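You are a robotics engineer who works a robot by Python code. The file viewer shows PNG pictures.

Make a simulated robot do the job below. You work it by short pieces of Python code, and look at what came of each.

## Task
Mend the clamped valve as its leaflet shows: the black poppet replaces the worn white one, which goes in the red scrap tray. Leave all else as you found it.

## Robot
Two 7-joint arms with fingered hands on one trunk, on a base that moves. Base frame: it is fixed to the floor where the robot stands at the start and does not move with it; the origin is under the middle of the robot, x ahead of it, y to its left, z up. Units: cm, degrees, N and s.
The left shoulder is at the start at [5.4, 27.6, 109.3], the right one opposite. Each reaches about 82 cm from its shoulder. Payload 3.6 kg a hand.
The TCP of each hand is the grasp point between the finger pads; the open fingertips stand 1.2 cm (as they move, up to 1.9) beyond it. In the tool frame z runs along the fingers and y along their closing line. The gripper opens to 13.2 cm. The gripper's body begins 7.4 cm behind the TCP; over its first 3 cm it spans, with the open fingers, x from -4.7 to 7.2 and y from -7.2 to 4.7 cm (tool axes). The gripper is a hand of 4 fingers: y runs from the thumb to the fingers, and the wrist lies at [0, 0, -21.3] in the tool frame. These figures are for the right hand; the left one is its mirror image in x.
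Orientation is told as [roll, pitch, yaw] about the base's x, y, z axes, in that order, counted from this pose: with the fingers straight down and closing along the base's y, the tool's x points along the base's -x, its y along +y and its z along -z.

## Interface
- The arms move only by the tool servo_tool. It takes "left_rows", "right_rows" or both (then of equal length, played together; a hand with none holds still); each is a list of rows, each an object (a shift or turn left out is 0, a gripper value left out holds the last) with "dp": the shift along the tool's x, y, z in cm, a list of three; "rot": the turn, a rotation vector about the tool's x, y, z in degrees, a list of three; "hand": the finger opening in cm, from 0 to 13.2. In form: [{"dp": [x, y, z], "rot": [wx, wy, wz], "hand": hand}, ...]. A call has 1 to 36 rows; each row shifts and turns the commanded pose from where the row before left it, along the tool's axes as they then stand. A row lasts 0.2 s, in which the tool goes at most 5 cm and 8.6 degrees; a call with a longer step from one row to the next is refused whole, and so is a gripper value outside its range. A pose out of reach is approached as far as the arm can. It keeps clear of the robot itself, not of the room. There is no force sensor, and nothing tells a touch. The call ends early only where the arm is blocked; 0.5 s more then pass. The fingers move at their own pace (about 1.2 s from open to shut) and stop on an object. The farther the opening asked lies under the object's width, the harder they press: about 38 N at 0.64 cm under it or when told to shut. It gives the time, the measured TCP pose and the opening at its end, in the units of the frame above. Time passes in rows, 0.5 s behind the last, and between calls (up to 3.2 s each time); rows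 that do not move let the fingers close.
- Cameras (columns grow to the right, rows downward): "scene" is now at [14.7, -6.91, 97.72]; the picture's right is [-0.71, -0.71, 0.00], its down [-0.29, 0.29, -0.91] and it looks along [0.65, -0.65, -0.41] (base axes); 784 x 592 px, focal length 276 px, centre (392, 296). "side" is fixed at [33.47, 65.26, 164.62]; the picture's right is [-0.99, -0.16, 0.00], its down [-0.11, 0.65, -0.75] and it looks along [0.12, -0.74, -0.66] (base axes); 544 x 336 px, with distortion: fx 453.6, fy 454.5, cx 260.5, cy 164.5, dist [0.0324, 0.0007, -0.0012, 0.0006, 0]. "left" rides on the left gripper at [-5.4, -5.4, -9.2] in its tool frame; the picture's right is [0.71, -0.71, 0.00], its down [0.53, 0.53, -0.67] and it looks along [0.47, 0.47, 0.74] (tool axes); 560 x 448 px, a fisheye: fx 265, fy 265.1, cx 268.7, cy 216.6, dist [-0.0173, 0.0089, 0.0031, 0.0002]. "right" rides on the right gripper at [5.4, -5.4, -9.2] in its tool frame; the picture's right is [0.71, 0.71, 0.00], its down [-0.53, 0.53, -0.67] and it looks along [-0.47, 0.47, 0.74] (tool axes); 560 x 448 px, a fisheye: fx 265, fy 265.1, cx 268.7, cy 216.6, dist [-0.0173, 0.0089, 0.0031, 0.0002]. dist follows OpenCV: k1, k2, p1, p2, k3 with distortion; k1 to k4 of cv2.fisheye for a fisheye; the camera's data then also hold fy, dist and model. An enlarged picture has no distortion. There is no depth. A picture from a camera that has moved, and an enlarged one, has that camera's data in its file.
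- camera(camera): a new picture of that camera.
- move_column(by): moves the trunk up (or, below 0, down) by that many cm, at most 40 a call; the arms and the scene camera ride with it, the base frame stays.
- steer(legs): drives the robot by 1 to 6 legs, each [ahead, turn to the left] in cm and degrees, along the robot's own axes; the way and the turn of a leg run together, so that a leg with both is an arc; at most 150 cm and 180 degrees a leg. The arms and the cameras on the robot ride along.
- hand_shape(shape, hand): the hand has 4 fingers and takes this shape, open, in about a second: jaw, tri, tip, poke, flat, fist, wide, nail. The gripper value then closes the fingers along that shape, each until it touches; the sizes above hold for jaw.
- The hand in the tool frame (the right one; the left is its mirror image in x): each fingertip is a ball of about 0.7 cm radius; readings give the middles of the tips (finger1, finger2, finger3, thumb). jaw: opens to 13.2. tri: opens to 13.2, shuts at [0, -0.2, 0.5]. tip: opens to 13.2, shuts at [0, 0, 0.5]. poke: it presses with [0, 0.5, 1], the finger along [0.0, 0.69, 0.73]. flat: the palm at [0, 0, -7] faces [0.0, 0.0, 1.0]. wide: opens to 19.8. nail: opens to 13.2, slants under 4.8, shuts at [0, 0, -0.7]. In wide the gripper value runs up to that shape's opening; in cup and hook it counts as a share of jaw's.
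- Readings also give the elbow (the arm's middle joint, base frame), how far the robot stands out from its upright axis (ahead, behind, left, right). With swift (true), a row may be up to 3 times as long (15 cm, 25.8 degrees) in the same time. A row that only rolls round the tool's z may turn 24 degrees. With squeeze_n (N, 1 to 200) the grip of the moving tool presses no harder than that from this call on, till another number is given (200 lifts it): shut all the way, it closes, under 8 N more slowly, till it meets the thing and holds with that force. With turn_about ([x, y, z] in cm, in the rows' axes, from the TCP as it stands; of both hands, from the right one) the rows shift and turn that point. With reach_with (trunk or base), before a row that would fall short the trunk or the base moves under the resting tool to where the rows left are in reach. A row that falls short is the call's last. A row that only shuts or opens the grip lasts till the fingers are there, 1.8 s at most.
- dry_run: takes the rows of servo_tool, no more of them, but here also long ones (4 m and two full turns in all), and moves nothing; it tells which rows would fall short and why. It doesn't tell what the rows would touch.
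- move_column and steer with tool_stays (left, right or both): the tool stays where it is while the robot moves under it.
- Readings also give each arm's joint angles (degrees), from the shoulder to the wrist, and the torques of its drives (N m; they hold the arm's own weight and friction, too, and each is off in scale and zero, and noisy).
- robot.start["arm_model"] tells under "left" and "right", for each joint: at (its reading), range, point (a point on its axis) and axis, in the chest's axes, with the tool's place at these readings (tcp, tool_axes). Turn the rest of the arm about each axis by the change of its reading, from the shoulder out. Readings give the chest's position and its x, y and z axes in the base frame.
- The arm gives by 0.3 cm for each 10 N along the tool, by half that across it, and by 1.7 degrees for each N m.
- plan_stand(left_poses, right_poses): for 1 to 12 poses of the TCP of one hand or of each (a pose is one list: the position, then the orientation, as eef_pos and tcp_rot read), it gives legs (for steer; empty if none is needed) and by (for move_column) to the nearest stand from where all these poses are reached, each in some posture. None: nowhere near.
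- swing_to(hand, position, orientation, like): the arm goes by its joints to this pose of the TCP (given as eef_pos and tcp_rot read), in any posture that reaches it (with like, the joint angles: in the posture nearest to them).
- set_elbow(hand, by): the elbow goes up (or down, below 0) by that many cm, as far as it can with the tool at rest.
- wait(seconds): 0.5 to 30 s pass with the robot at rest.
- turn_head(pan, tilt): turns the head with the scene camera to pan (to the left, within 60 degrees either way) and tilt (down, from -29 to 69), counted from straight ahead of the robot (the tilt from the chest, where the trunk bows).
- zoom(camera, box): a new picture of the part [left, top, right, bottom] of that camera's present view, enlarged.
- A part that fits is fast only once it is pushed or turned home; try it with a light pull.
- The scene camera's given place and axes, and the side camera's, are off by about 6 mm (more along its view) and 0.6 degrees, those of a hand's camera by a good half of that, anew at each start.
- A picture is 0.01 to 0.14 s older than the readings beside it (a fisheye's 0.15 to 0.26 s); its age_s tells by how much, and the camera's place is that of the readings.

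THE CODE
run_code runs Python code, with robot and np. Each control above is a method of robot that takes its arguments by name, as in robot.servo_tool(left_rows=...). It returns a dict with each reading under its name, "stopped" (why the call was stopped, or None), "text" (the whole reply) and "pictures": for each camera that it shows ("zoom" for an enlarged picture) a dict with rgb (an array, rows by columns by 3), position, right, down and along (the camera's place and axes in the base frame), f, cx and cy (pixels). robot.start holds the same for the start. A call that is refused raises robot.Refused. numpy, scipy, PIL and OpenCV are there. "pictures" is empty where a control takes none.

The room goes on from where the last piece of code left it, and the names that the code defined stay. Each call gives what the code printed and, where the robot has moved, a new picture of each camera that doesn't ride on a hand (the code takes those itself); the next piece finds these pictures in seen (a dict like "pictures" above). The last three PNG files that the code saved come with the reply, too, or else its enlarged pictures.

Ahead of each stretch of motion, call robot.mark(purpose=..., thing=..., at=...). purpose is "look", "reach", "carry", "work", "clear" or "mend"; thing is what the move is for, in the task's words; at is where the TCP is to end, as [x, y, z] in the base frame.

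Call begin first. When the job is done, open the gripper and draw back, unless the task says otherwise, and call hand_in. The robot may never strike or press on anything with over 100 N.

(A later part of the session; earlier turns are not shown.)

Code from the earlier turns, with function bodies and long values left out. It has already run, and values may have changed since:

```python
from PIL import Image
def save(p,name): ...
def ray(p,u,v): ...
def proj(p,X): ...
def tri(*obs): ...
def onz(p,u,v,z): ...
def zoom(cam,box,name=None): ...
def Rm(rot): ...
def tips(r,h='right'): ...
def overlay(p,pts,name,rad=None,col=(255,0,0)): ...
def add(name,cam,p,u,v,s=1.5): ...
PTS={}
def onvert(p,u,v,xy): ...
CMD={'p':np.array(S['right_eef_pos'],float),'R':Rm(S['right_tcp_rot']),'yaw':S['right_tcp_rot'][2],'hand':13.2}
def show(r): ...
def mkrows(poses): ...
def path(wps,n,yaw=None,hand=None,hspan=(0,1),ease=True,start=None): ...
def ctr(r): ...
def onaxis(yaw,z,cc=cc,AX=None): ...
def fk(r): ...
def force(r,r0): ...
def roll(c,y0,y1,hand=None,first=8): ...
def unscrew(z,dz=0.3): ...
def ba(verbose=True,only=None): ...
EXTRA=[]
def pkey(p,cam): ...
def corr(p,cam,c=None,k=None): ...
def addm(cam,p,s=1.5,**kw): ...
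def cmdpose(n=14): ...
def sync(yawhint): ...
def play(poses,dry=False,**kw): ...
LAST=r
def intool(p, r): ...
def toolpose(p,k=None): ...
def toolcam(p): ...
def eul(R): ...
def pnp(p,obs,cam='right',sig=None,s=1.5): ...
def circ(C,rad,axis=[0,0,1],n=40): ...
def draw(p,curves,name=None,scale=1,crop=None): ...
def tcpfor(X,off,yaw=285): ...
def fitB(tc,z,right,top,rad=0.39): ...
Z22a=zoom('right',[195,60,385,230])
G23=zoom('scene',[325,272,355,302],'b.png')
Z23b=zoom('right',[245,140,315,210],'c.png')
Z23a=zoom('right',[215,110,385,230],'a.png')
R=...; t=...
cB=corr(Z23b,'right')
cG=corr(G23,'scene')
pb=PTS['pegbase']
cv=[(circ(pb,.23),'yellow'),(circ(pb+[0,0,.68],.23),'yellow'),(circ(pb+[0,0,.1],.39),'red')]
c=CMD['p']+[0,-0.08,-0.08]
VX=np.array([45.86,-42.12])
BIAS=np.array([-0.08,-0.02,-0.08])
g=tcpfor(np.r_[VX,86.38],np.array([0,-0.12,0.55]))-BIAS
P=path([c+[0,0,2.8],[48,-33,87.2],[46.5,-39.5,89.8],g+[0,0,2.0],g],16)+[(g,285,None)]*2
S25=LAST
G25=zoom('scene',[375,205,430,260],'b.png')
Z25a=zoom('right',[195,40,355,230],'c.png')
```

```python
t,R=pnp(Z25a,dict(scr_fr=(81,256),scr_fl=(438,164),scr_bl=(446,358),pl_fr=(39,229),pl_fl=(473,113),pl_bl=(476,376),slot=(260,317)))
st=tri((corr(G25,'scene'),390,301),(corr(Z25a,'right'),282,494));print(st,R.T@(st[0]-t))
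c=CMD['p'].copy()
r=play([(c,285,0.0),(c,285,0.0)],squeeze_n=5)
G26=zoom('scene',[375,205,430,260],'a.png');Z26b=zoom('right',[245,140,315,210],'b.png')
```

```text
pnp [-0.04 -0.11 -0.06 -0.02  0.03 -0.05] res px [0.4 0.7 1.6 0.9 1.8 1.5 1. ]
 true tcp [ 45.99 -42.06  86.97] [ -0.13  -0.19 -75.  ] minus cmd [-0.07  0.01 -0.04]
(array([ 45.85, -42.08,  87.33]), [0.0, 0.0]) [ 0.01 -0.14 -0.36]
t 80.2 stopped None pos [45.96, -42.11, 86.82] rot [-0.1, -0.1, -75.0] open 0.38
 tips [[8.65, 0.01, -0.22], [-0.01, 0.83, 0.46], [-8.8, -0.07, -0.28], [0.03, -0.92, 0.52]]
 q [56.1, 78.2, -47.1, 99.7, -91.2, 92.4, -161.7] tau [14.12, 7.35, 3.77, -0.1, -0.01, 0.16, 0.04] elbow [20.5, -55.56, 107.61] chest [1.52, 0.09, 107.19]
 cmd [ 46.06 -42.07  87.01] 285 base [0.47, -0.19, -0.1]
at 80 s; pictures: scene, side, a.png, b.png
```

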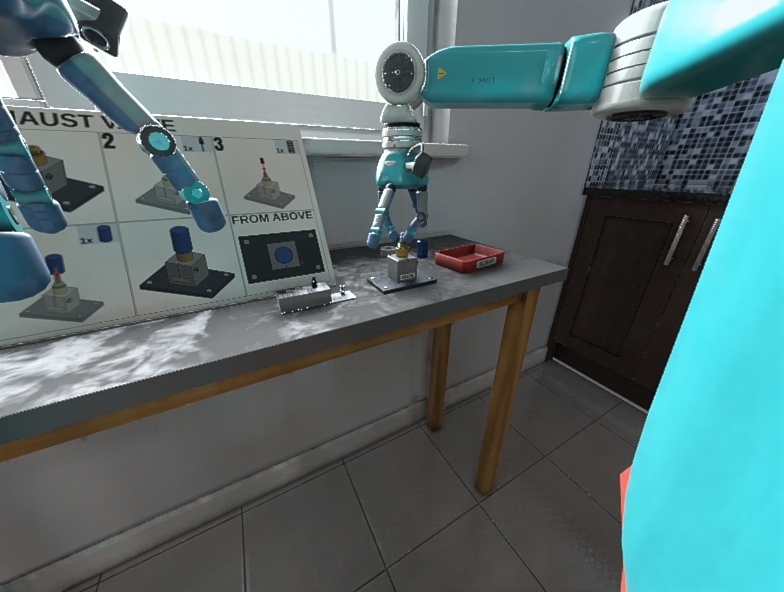

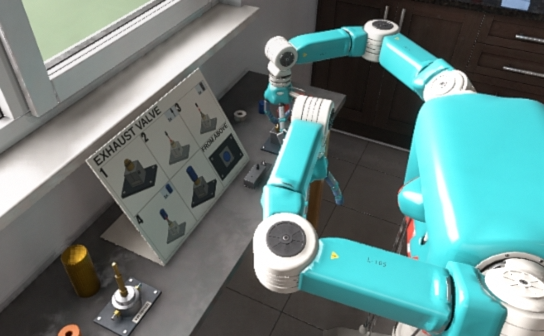

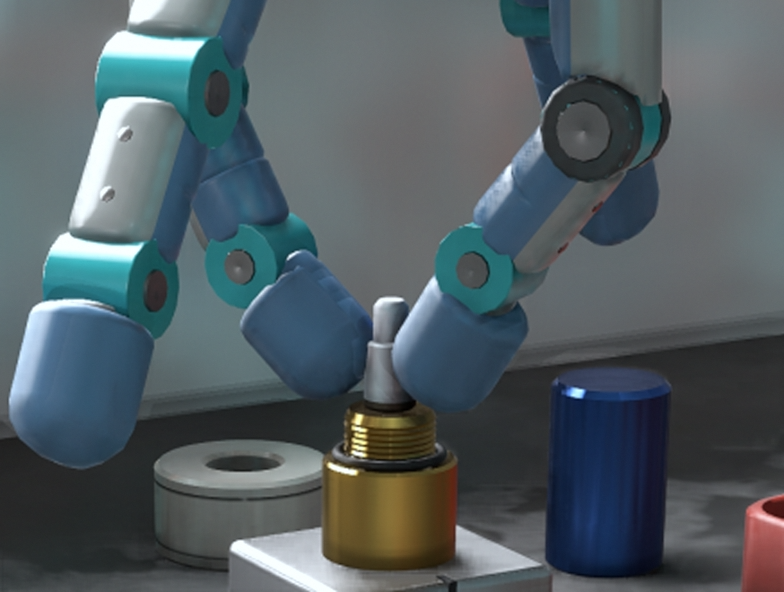

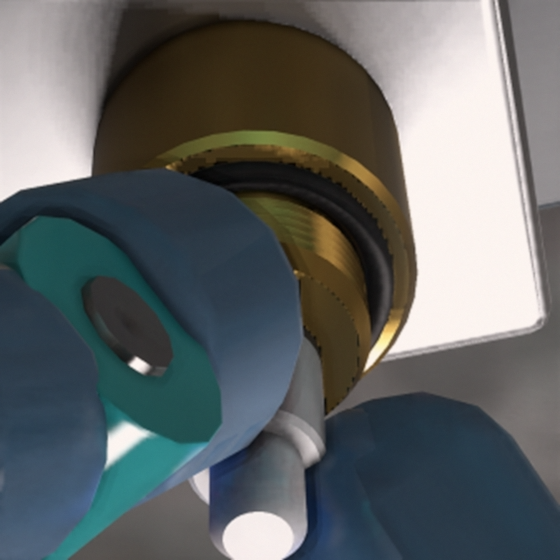

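```python
robot.mark(purpose='carry',thing='worn white poppet (to the red scrap tray)',at=[42.7,-60.2,81.5])
b=CMD['p'][:2]+[-0.04,-0.01]
r=play([(np.r_[b,z],285,None) for z in (87.2,87.6,88.1,88.7,89.3,89.9,90.3,90.4,90.4,90.4)]);S27=LAST
G27=zoom('scene',[375,200,430,255],'a.png');Z27a=zoom('right',[195,40,355,230],'b.png');Z27b=zoom('right',[245,120,315,190],'c.png')
```

```text
t 82.5 stopped None pos [46.08, -42.17, 90.47] rot [-0.1, -0.1, -75.0] open 0.28
 tips [[8.65, 0.01, -0.24], [-0.04, 0.79, 0.64], [-9.13, 0.02, -0.4], [0.03, -0.92, 0.52]]
 q [59.5, 79.3, -45.6, 99.2, -88.6, 96.5, -161.8] tau [13.81, 6.49, 3.5, -0.08, 0.01, 0.21, 0.03] elbow [20.02, -55.12, 108.63] chest [1.53, 0.09, 107.19]
 cmd [ 46.02 -42.08  90.4 ] 285 base [0.47, -0.19, -0.1]
at 83 s; pictures: scene, side, a.png, b.png, c.png
```

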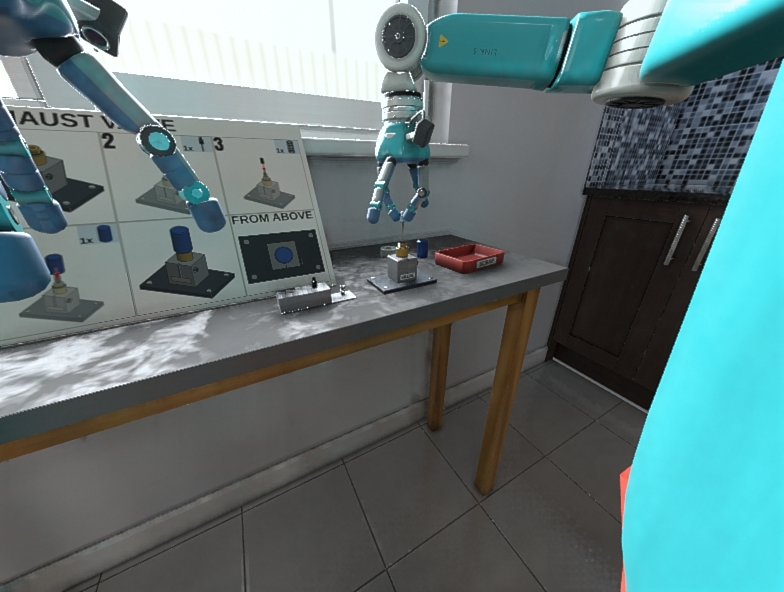

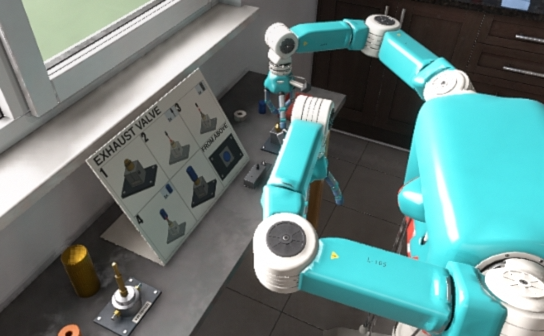

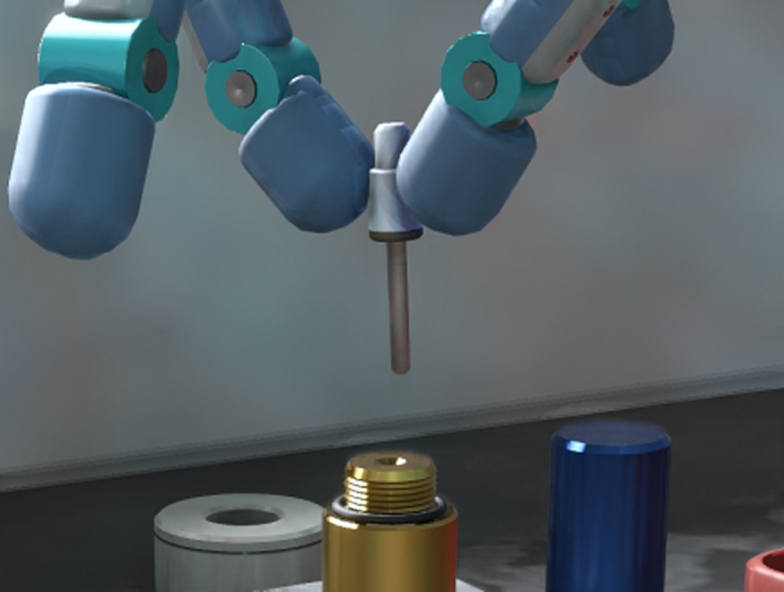

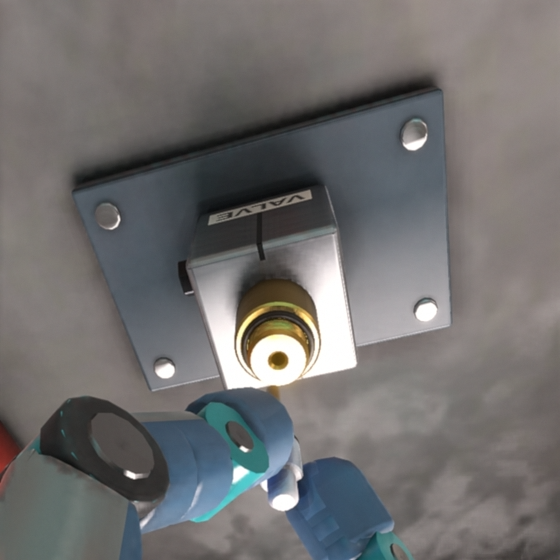

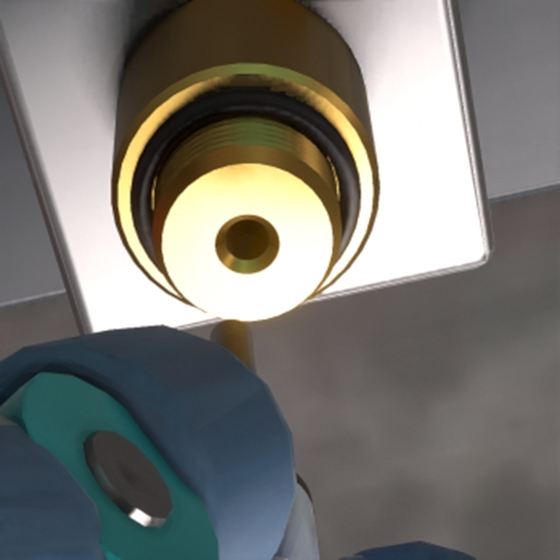

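```python
addm('right',Z27a,scr_fr=(108,216),scr_fl=(414.5,134.5),scr_bl=(426,310),scr_br=(165,368),pl_fr=(72,191),pl_fl=(442,91),pl_bl=(452,325),pl_br=(151,391),slot=(262,260))
addm('right',Z27b,s=1.5,bore=(247.5,243.5));addm('scene',G27,s=1,bore=(391,461))
EXTRA.append(lambda P:(P['bore']-P['captop'])[:2]/0.02)
ba(only=['bore','captop','poptop','pegbase'])
t,R=toolpose(Z27a);print(t,t-CMD['p'])
tip=onvert(corr(G27,'scene'),401,374,PTS['bore']);print(tip,R.T@(tip-t))
g=np.array([42.8,-60.0,82.3])
P=path([[45.3,-46,90.5],[43.4,-56,88.5],g+[0,0,2.6],g],14)
P=[(p,285+(248-285)*min(1,(i+1)/10),h) for i,(p,y,h) in enumerate(P)]+[(g,248,None)]*2
r=play(P)
G28=zoom('scene',[430,215,510,280],'a.png');Z28=zoom('right',[150,30,400,260],'b.png')
```

```text
scene [ 0.81  0.72 -0.02 -0.4   0.22  0.45] sd [0.14 0.14 0.15 0.17 0.17 0.14]
side [ 0.08  0.07 -0.04  0.06 -0.19 -0.02] sd [0.5  0.47 0.58 0.21 0.22 0.29]
right [-0.47  0.34  0.2   0.27 -0.1   0.11] sd [0.06 0.07 0.07 0.16 0.15 0.16]
bore [ 45.85 -42.14  85.62] sd [0.05 0.05 0.07] res ri0.00 sc0.01
captop [ 45.86 -42.14  88.97] sd [0.05 0.05 0.06] res si0.04 ri0.05 sc0.07 ri0.02 sc0.03 ri0.01 ri0.01
pegbase [ 48.28 -30.7   78.55] sd [0.07 0.06 0.08] res ri0.01 sc0.02 ri0.08
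poptop [ 49.51 -26.6   82.52] sd [0.09 0.07 0.08] res si0.03 ri0.07 sc0.03 sc0.00 ri0.00
[ 45.95 -42.13  90.44] [-0.06 -0.05  0.04]
[ 45.74 -42.24  87.02] [-0.04 -0.23  3.42]
t 85.8 stopped None pos [42.81, -60.14, 82.15] rot [0.0, -0.3, -111.9] open 0.29
 tips [[8.65, 0.01, -0.24], [-0.04, 0.79, 0.64], [-9.13, 0.02, -0.4], [0.04, -1.05, 0.45]]
 q [42.0, 88.6, -46.5, 79.9, -86.1, 80.4, -156.2] tau [11.29, 10.64, 3.45, -0.35, 0.07, 0.18, 0.04] elbow [14.12, -58.01, 108.2] chest [1.51, 0.09, 107.19]
 cmd [ 42.8 -60.   82.3] 248 base [0.47, -0.19, -0.1]
at 86 s; pictures: scene, side, a.png, b.png
```

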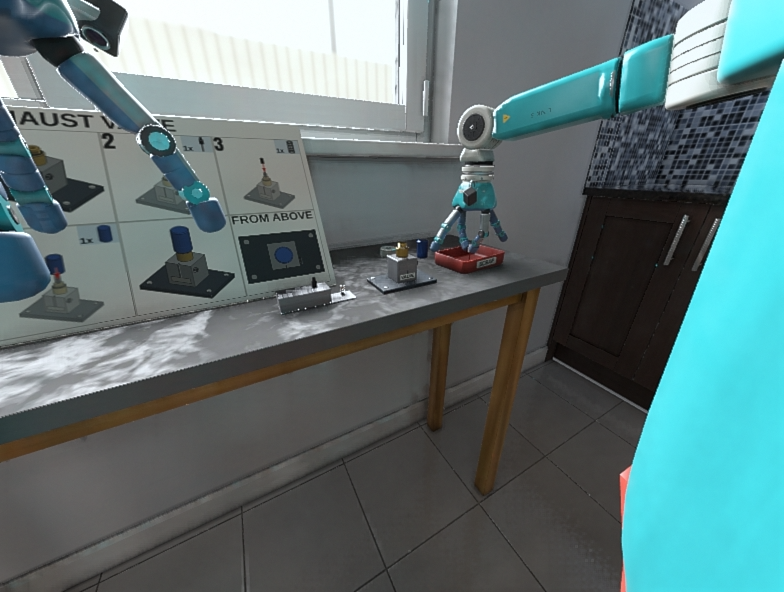

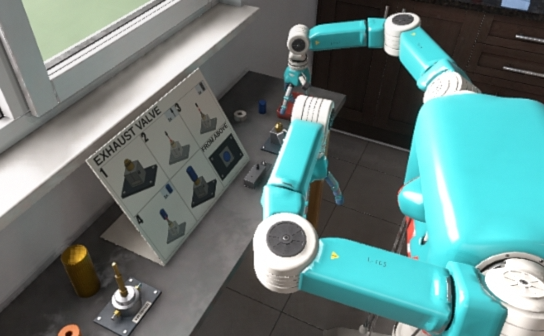

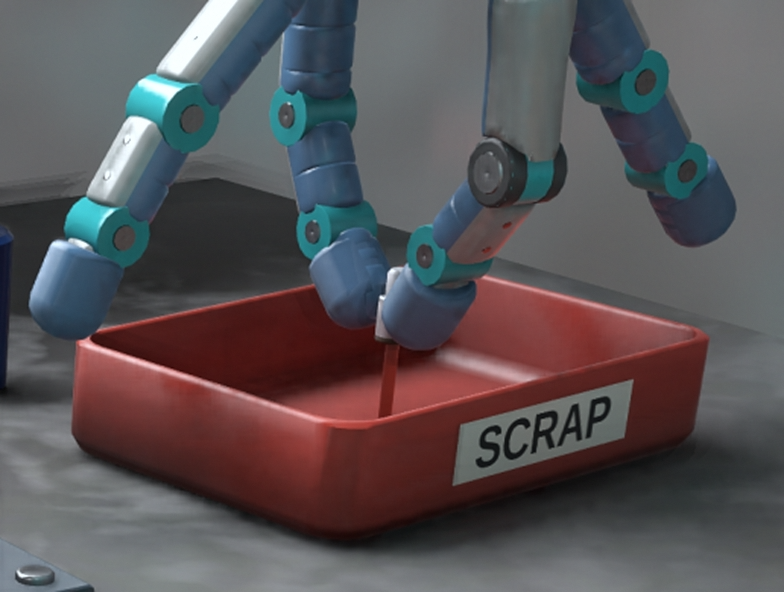

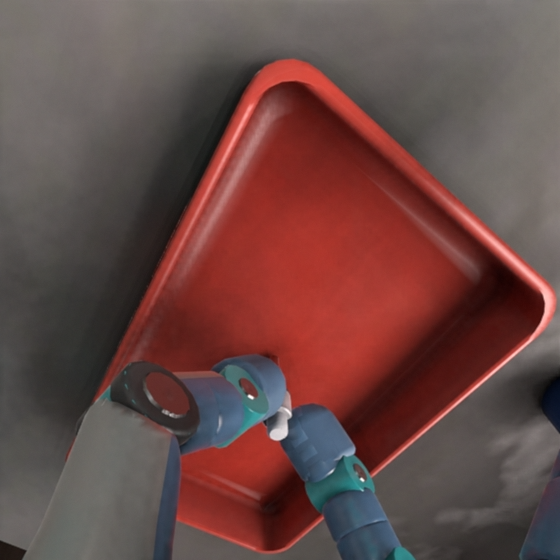

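```python
c=CMD['p']+[0,0,-0.22]
r=play([(c,248,None),(c,248,None),(c,248,1.8),(c,248,1.8)])
G29=zoom('scene',[430,215,510,280]);Z29=zoom('right',[150,30,400,260],'a.png')
g=tcpfor(np.r_[PTS['poptop'][:2],82.2],np.array([0,-0.1,0]))-np.array([-0.14,-0.06,-0.03]);print(g)
robot.mark(purpose='reach',thing='black poppet',at=[round(x,1) for x in g])
P=path([c+[0.2,1,4],[44.8,-49,90],[47.6,-36,89.8],[49.4,-27.8,86.5],g+[0,0,2.0],g],20)
P=[(p,248+(285-248)*np.clip((i-1)/11,0,1),h) for i,(p,y,h) in enumerate(P)]+[(g,285,None)]*2
r=play(P);S30=LAST
G30=zoom('scene',[290,255,345,310],'b.png')
Z30a=zoom('right',[175,60,385,230],'c.png')
```

```text
t 87.5 stopped None pos [42.82, -59.94, 82.04] rot [0.0, -0.3, -111.9] open 1.59
 tips [[9.52, 0.08, -0.91], [0.01, 1.64, 0.64], [-9.59, 0.06, -0.97], [0.02, -1.59, 0.61]]
 q [42.0, 88.3, -46.6, 79.7, -86.3, 80.3, -156.1] tau [11.5, 10.24, 3.49, -0.44, 0.03, 0.2, 0.02] elbow [14.11, -57.94, 108.28] chest [1.52, 0.09, 107.19]
 cmd [ 42.8  -60.    82.08] 248 base [0.47, -0.19, -0.1]
[ 49.74 -26.51  82.23]
t 92.1 stopped None pos [49.61, -26.64, 82.02] rot [-0.1, -0.1, -74.8] open 1.6
 tips [[9.55, 0.01, -0.95], [0.01, 1.64, 0.64], [-9.59, 0.06, -0.97], [0.02, -1.59, 0.61]]
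 q [63.8, 54.3, -54.6, 95.7, -101.4, 94.4, -144.2] tau [18.03, 4.6, 3.59, 0.91, 0.0, 0.18, 0.03] elbow [29.15, -46.86, 101.95] chest [1.53, 0.1, 107.19]
 cmd [ 49.74 -26.51  82.23] 285 base [0.47, -0.19, -0.1]
at 92 s; pictures: scene, side, a.png, b.png, c.png
```

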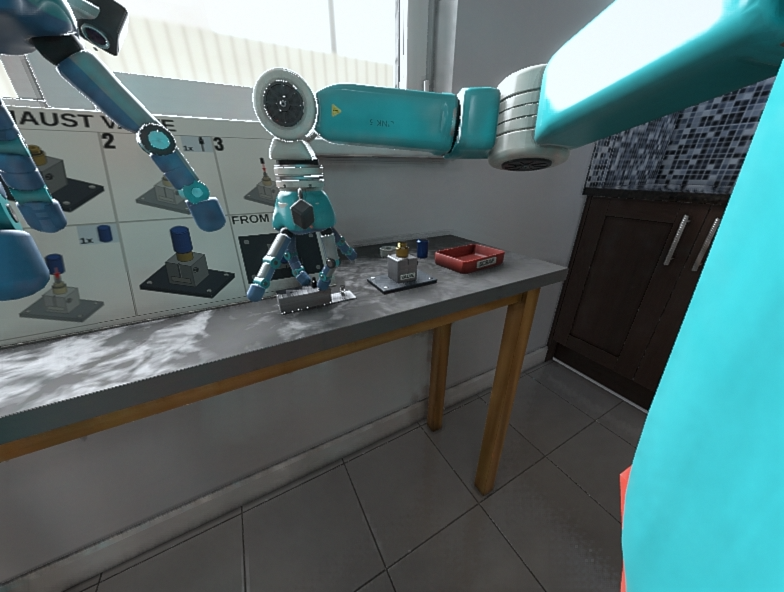

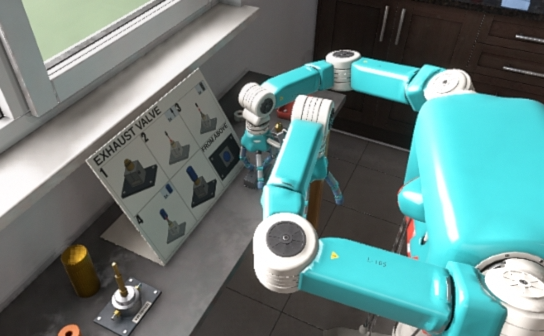

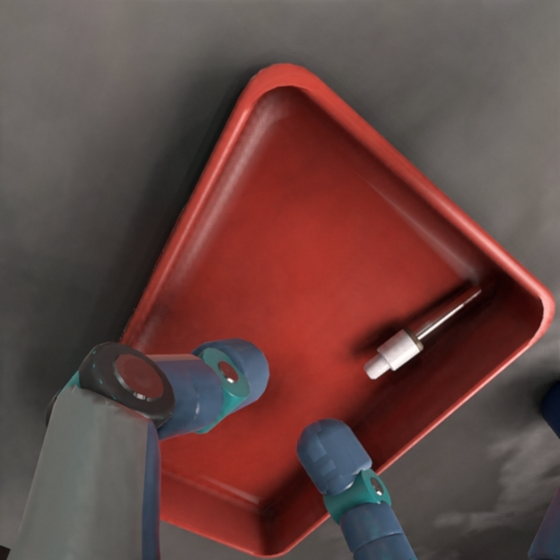

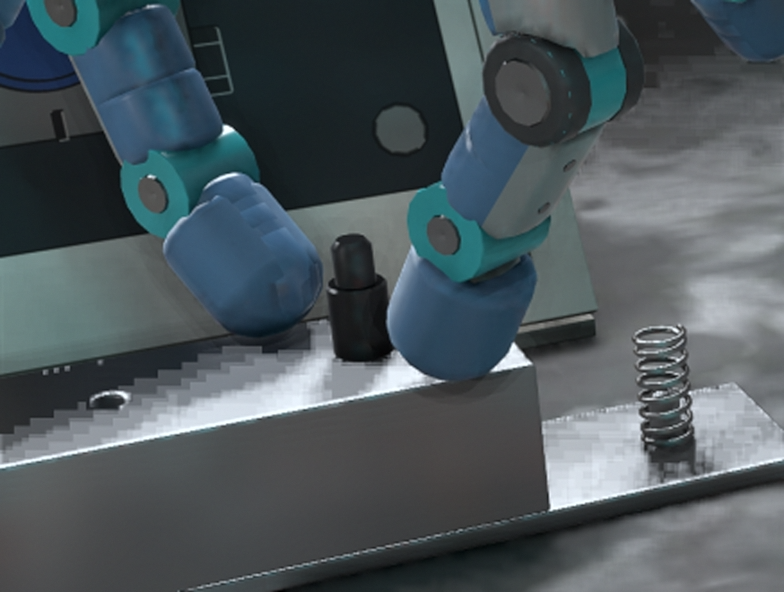

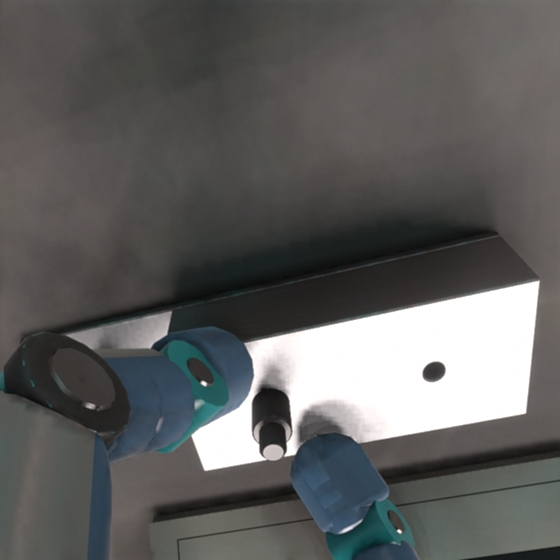

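```python
t,R=pnp(Z30a,dict(blk_b=(205,470),blk_fb=(171,311),hole=(434,371),poptop=(273,452.5)))
print(R.T@(PTS['poptop']-t))
tc=toolcam(Z30a)
for z in (-.3,-.36,-.45): print(onz(tc,273,452.5,z))
print('white was',onz(toolcam(Z25a),282,494,-.36))
print(proj(corr(G30,'scene'),[PTS['poptop']]+[t+R@np.array(x) for x in LAST['right_fingertips']]))
```

```text
pnp [-0.03 -0.16 -0.04  0.01 -0.01 -0.22] res px [1.7 2.1 1.3 0.8]
 true tcp [ 49.54 -26.66  82.04] [ -0.14  -0.1  -75.  ] minus cmd [-0.2  -0.15 -0.19]
[ 0.07 -0.02 -0.49]
[-0.03  0.12 -0.3 ]
[ 0.    0.08 -0.36]
[ 0.05  0.02 -0.45]
white was [ 0.01 -0.13 -0.36]
[[ 351.17  240.74]
 [-258.28  461.56]
 [ 277.97  294.15]
 [ 767.03   30.  ]
 [ 448.02  333.36]]
at 92 s; pictures: none, as the robot has not moved
```

```python
c=CMD['p']+[0.06,0.06,0.12]
r=play([(c,285,1.5),(c,285,0.0),(c,285,0.0)],squeeze_n=5)
G31=zoom('scene',[290,255,345,310],'a.png');Z31b=zoom('right',[245,150,315,220],'b.png')
```

```text
t 93.8 stopped None pos [49.7, -26.59, 82.22] rot [-0.1, -0.1, -74.8] open 0.37
 tips [[8.56, 0.04, -0.05], [-0.05, 0.93, 0.52], [-8.49, 0.01, -0.1], [-0.02, -0.94, 0.57]]
 q [64.0, 54.1, -54.6, 95.4, -101.4, 94.5, -144.2] tau [18.1, 4.63, 3.59, 0.75, -0.03, 0.13, 0.04] elbow [29.37, -47.0, 101.93] chest [1.53, 0.1, 107.19]
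 cmd [ 49.8  -26.45  82.35] 285 base [0.47, -0.19, -0.1]
at 94 s; pictures: scene, side, a.png, b.png
```

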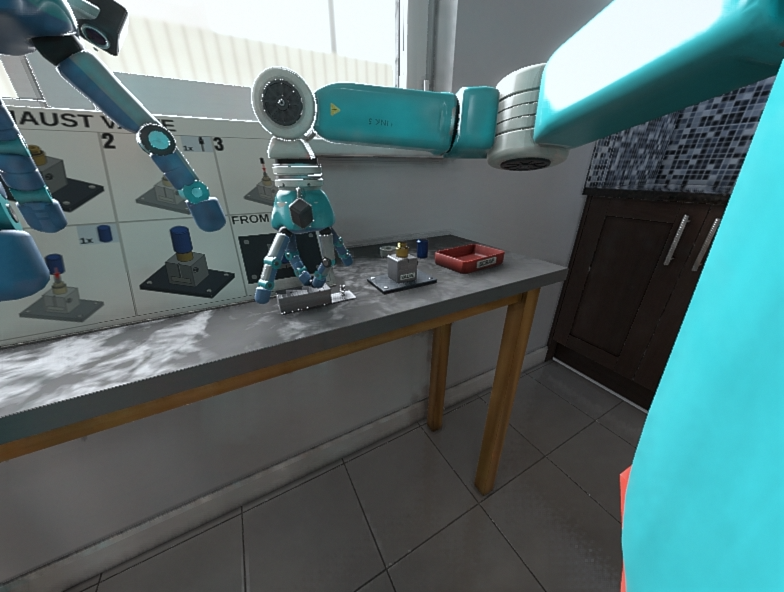

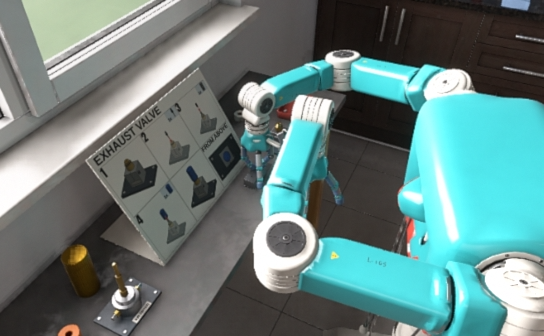

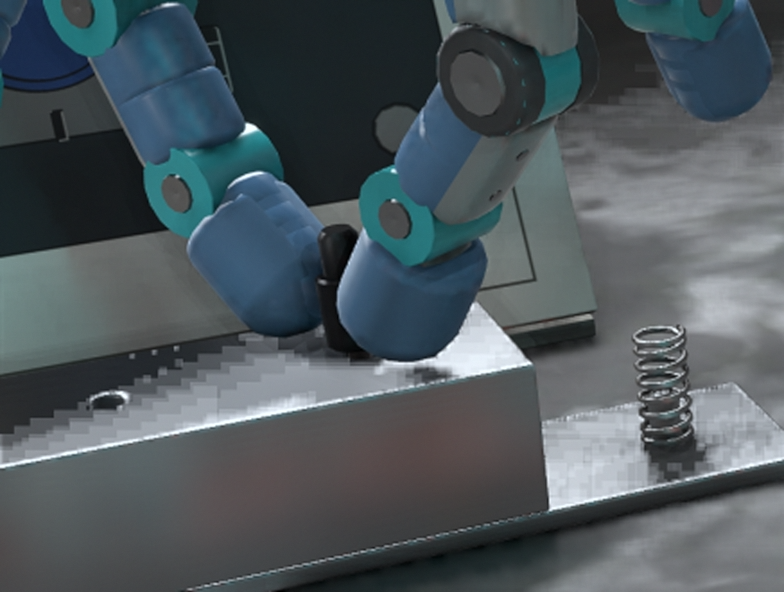

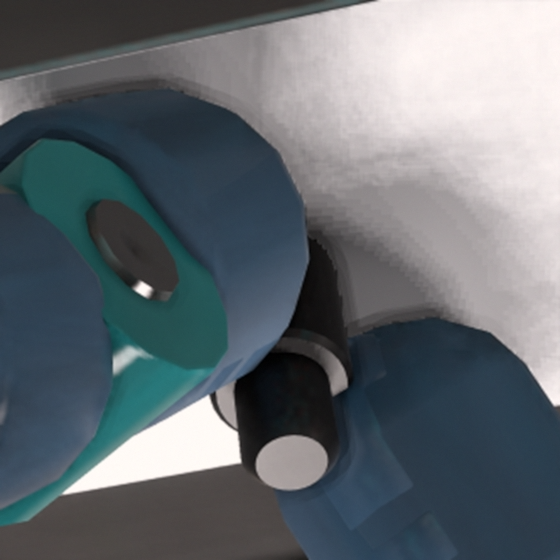

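```python
robot.mark(purpose='carry',thing='black poppet (into the valve)',at=[46.0,-42.1,87.1])
b=CMD['p'][:2]+[-0.03,-0.05]
P=[(np.r_[b,z],285,None) for z in (82.6,83.1,83.7,84.4,85.2)]
g=np.array([45.99,-42.1,89.65])
P+=path([[49.3,-28.5,87.8],[47.3,-36.5,90.6],[46.1,-41.6,90.5],g],12,start=(P[-1][0],285))+[(g,285,None)]*3
r=play(P);S32=LAST
G32=zoom('scene',[380,205,425,250],'a.png');Z32a=zoom('right',[195,40,355,230],'b.png');Z32b=zoom('right',[240,125,320,215],'c.png')
```

```text
t 97.9 stopped None pos [45.95, -42.18, 89.68] rot [0.0, -0.2, -74.9] open 0.38
 tips [[7.85, 0.03, 0.31], [-0.05, 0.93, 0.52], [-8.05, -0.03, 0.18], [-0.02, -0.94, 0.57]]
 q [58.2, 78.9, -45.1, 99.4, -89.4, 95.9, -161.9] tau [15.06, 6.28, 3.66, -0.15, 0.03, 0.23, 0.05] elbow [20.36, -55.43, 108.05] chest [1.52, 0.09, 107.19]
 cmd [ 45.99 -42.1   89.65] 285 base [0.47, -0.19, -0.1]
at 98 s; pictures: scene, side, a.png, b.png, c.png
```

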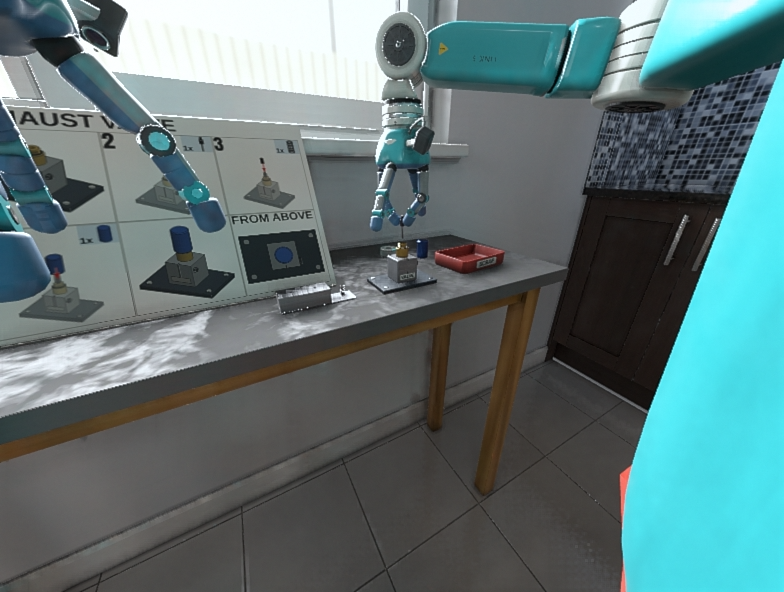

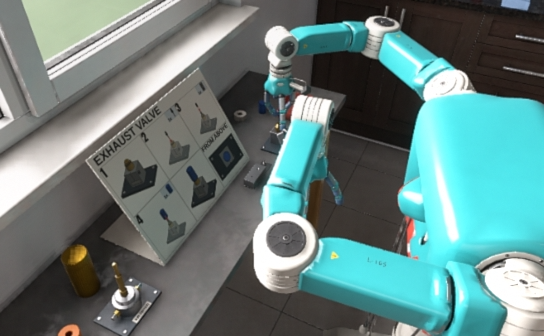

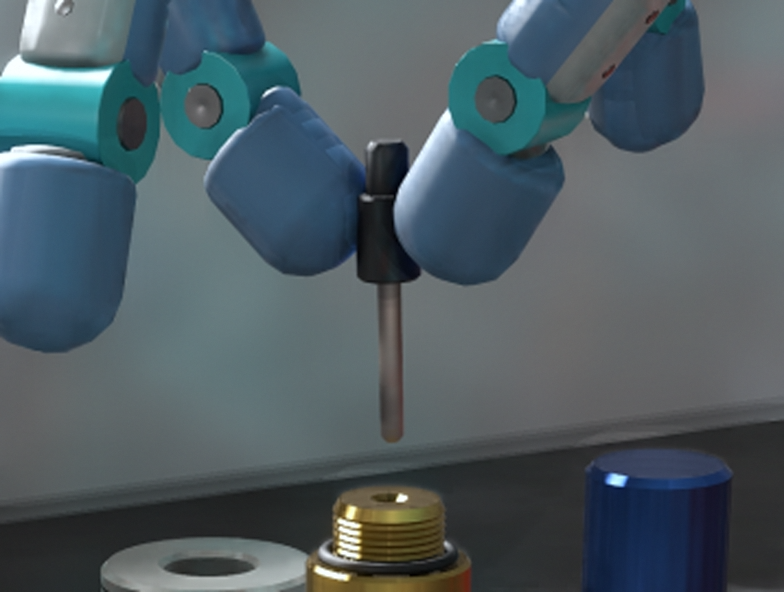

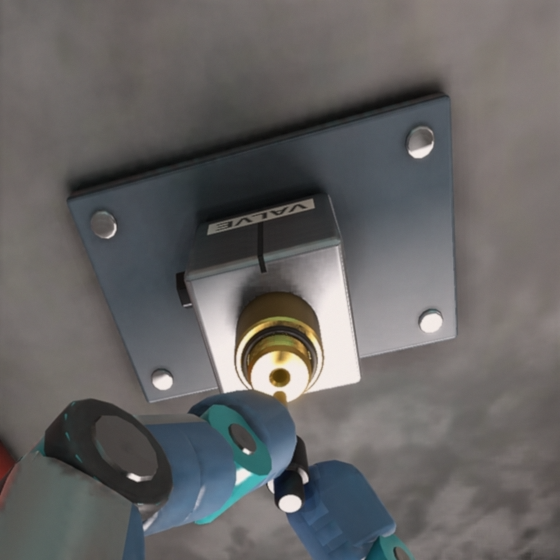

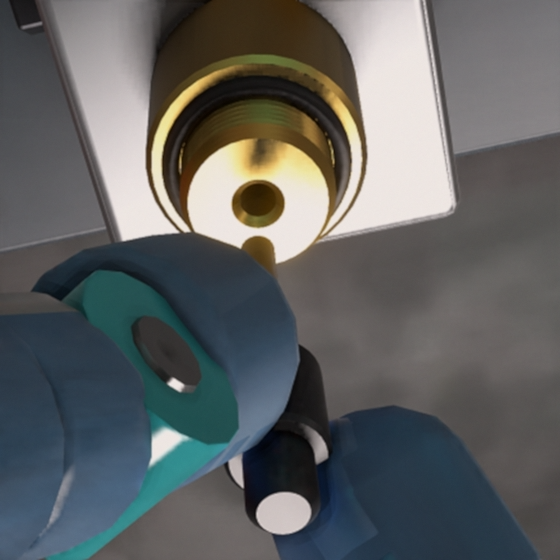

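```python
t,R=pnp(Z32a,dict(scr_fr=(104,225),scr_fl=(420,142.5),scr_bl=(431,320.5),scr_br=(162.5,380),pl_fr=(68,199),pl_fl=(450,98),pl_bl=(457,336),pl_br=(148,402),slot=(263.5,272)))
cG=corr(G32,'scene');cB=corr(Z32b,'right')
bore=tri((cG,390,497),(cB,258,203));tip=tri((cG,391.5,432),(cB,258,252));top=tri((cG,386.5,143),(cB,284,513))
print(bore,tip,top);print('tip-bore',tip[0]-bore[0],'axis',top[0]-tip[0],R.T@(tip[0]-t),R.T@(top[0]-t))
Image.fromarray(Z32b['rgb'][160:300,200:320]).resize((720,840),Image.BICUBIC).save('a.png')
Image.fromarray(G32['rgb'][390:530,330:450]).resize((720,840),Image.BICUBIC).save('b.png')
```

```text
pnp [ 0.03 -0.1   0.01 -0.05 -0.02  0.04] res px [0.3 0.7 0.4 0.6 0.9 1.1 0.3 0.9 0.5]
 true tcp [ 45.89 -42.11  89.7 ] [ -0.05  -0.24 -74.87] minus cmd [-0.1  -0.01  0.05]
(array([ 45.85, -42.13,  85.64]), [0.0, 0.0]) (array([ 45.87, -42.16,  86.48]), [0.0, 0.0]) (array([ 45.96, -42.09,  90.14]), [0.01, 0.01])
tip-bore [ 0.02 -0.03  0.85] axis [0.09 0.07 3.66] [-0.03 -0.03  3.22] [ 0.    0.07 -0.44]
at 98 s; pictures: a.png, b.png
```

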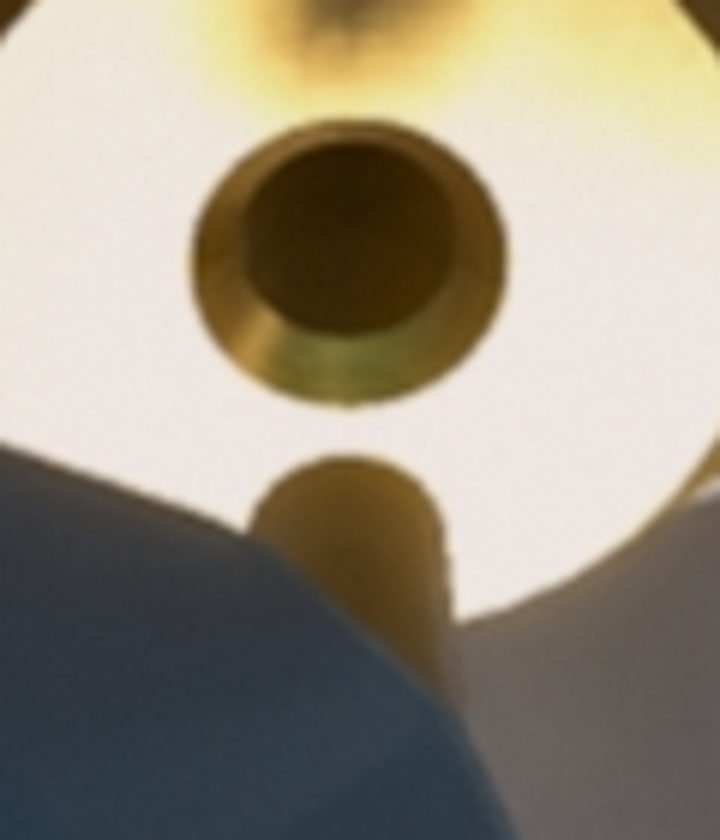

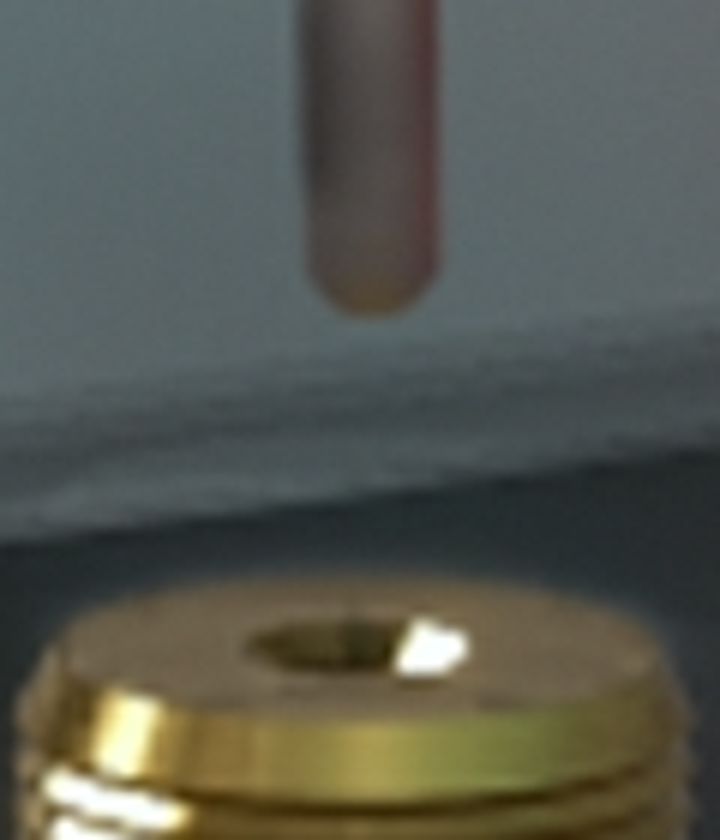

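```python
b=CMD['p'][:2]+[-0.015,0.025]
r=play([(np.r_[b,z],285,None) for z in (89.4,89.15,88.9,88.65,88.4,88.3)])
G33=zoom('scene',[380,205,425,250],'a.png');Z33b=zoom('right',[240,125,320,215],'c.png')
```

```text
t 99.4 stopped None pos [45.99, -41.98, 88.11] rot [-0.2, 0.0, -74.8] open 0.38
 tips [[7.85, 0.03, 0.31], [-0.05, 0.93, 0.52], [-8.05, -0.03, 0.18], [-0.02, -0.94, 0.57]]
 q [56.9, 78.2, -45.8, 99.6, -90.5, 94.4, -161.7] tau [14.13, 6.58, 3.37, -0.12, -0.01, 0.12, -0.01] elbow [20.35, -55.41, 107.58] chest [1.53, 0.09, 107.19]
 cmd [ 45.98 -42.08  88.3 ] 285 base [0.47, -0.19, -0.1]
at 99 s; pictures: scene, side, a.png, c.png
```

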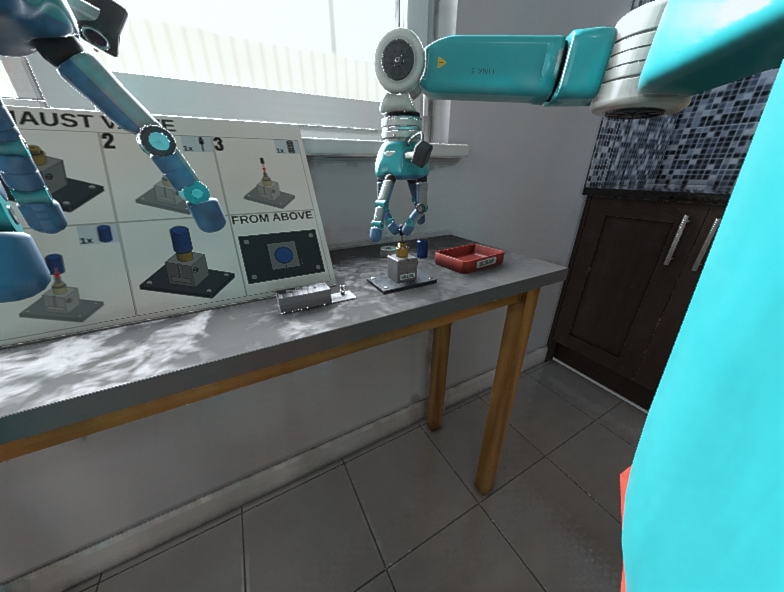

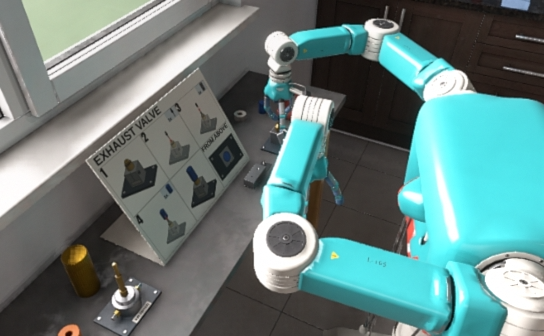

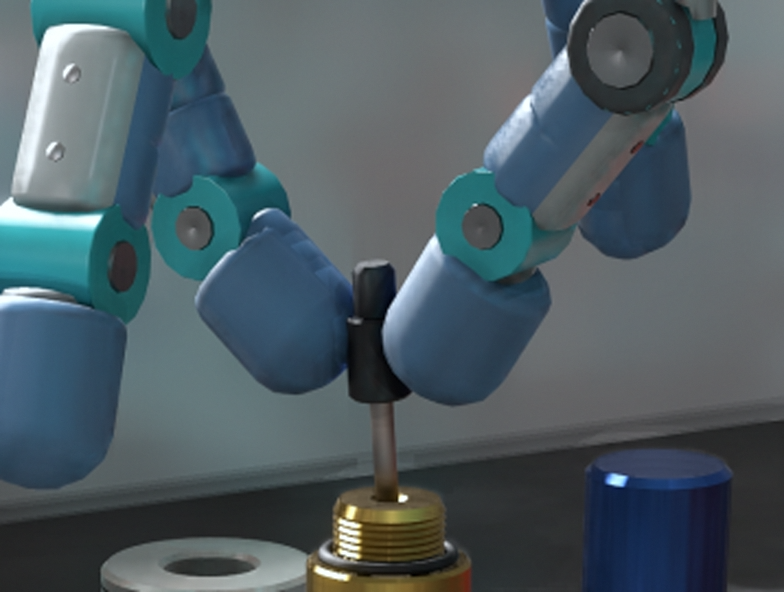

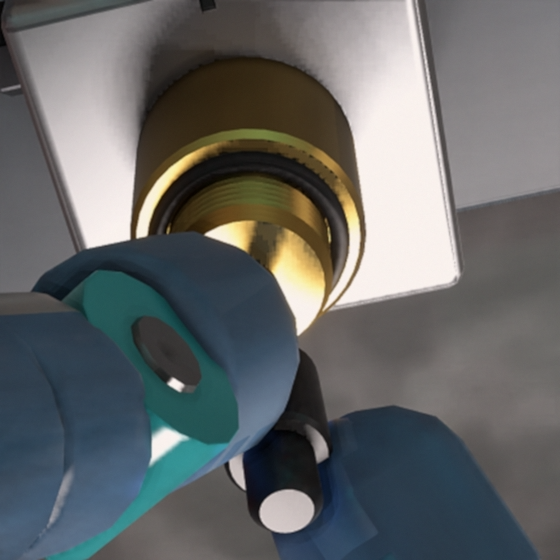

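```python
b0=CMD['p'][:2].copy();db=np.array([-0.10,-0.09])
r=play([(np.r_[b0+db*k,z],285,None) for k,z in ((.5,88.1),(1,87.85),(1,87.6),(1,87.35),(1,87.15),(1,87.02),(1,87.0),(1,87.0))])
G34=zoom('scene',[380,205,425,250],'a.png');Z34b=zoom('right',[240,125,320,215],'c.png');print(force(LAST,S25))
```

```text
t 101.1 stopped None pos [45.89, -42.24, 86.98] rot [-0.1, 0.0, -74.8] open 0.37
 tips [[7.85, 0.03, 0.31], [-0.05, 0.93, 0.52], [-8.05, -0.03, 0.18], [-0.02, -0.94, 0.57]]
 q [55.5, 78.1, -46.1, 99.8, -91.4, 92.8, -161.8] tau [14.43, 7.0, 3.63, 0.23, 0.12, 0.24, -0.01] elbow [20.38, -55.56, 107.48] chest [1.53, 0.09, 107.19]
 cmd [ 45.88 -42.17  87.  ] 285 base [0.47, -0.19, -0.1]
[ 0.46 -0.19 -0.53]
at 101 s; pictures: scene, side, a.png, c.png
```

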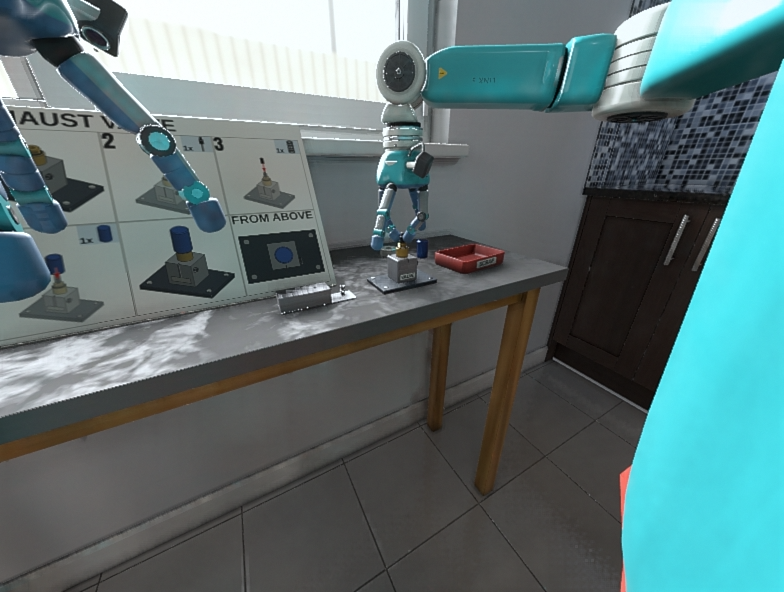

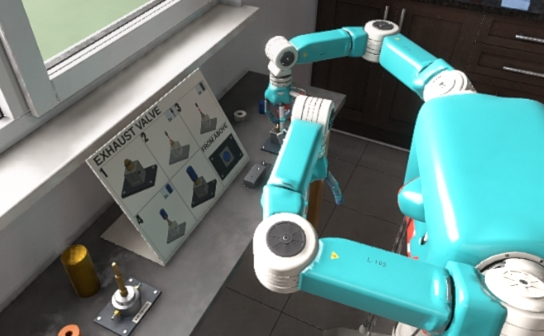

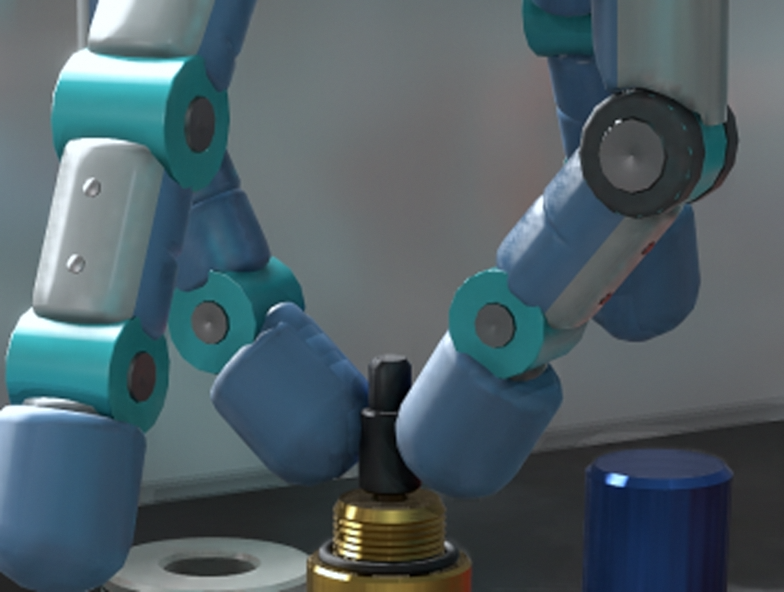

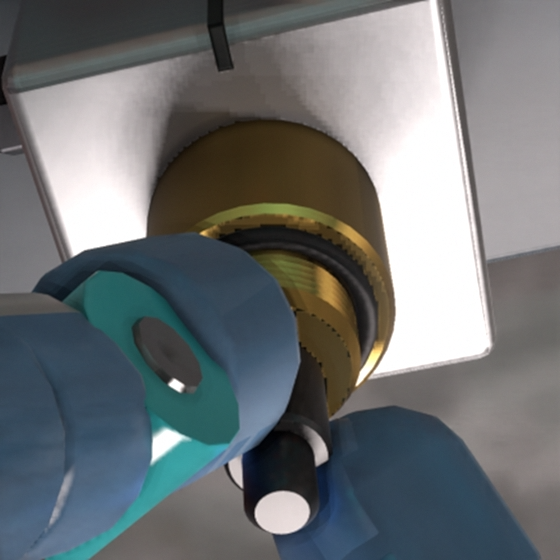

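```python
c=CMD['p']+[0,0,-0.12]
r=play([(c,285,None),(c,285,None),(c,285,1.8)])
G35=zoom('scene',[380,205,425,250],'a.png')
cG=corr(G30,'scene');sp=onvert(cG,660,335,PTS['pegbase']);print('spring top',sp,onvert(cG,668,440,PTS['pegbase']))
g=tcpfor(np.r_[sp[:2],80.3],np.array([0,-0.08,0]))-np.array([-0.16,-0.11,-0.08]);print(g)
robot.mark(purpose='reach',thing='spring',at=[round(x,1) for x in g])
P=path([c+[0,0,2.2],[46.6,-39.3,89.7],[48.2,-32.4,87],g+[0,0,2.6],g],16)+[(g,285,None)]*3
r=play(P);S36=LAST
G36=zoom('scene',[325,272,355,302],'b.png');Z36a=zoom('right',[195,60,385,230]);Z36b=zoom('right',[245,140,315,210],'c.png')
print('black top',onvert(corr(G35,'scene'),390,366,PTS['bore']))
```

```text
t 103.0 stopped None pos [45.83, -42.08, 86.74] rot [-0.1, 0.0, -74.8] open 1.74
 tips [[9.51, 0.01, -0.88], [0.01, 1.56, 0.61], [-9.41, 0.06, -0.76], [0.01, -1.6, 0.55]]
 q [55.3, 78.2, -46.1, 100.0, -91.4, 92.7, -161.8] tau [14.27, 6.73, 3.64, 0.11, -0.01, 0.22, 0.03] elbow [20.23, -55.39, 107.12] chest [1.53, 0.09, 107.19]
 cmd [ 45.88 -42.17  86.88] 285 base [0.47, -0.19, -0.1]
spring top [ 48.27 -30.71  80.25] [ 48.28 -30.7   78.54]
[ 48.51 -30.58  80.38]
t 106.9 stopped None pos [48.44, -30.47, 80.34] rot [-0.1, 0.0, -74.8] open 1.74
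 tips [[9.6, 0.01, -0.9], [0.01, 1.56, 0.61], [-9.41, 0.06, -0.76], [0.01, -1.6, 0.55]]
 q [59.3, 59.7, -53.9, 98.0, -101.6, 91.3, -147.8] tau [16.82, 5.63, 3.4, 0.83, 0.03, 0.19, 0.03] elbow [27.39, -49.77, 101.7] chest [1.53, 0.09, 107.19]
 cmd [ 48.51 -30.58  80.38] 285 base [0.47, -0.19, -0.1]
black top [ 45.87 -42.12  87.34]
at 107 s; pictures: scene, side, a.png, b.png, c.png
```

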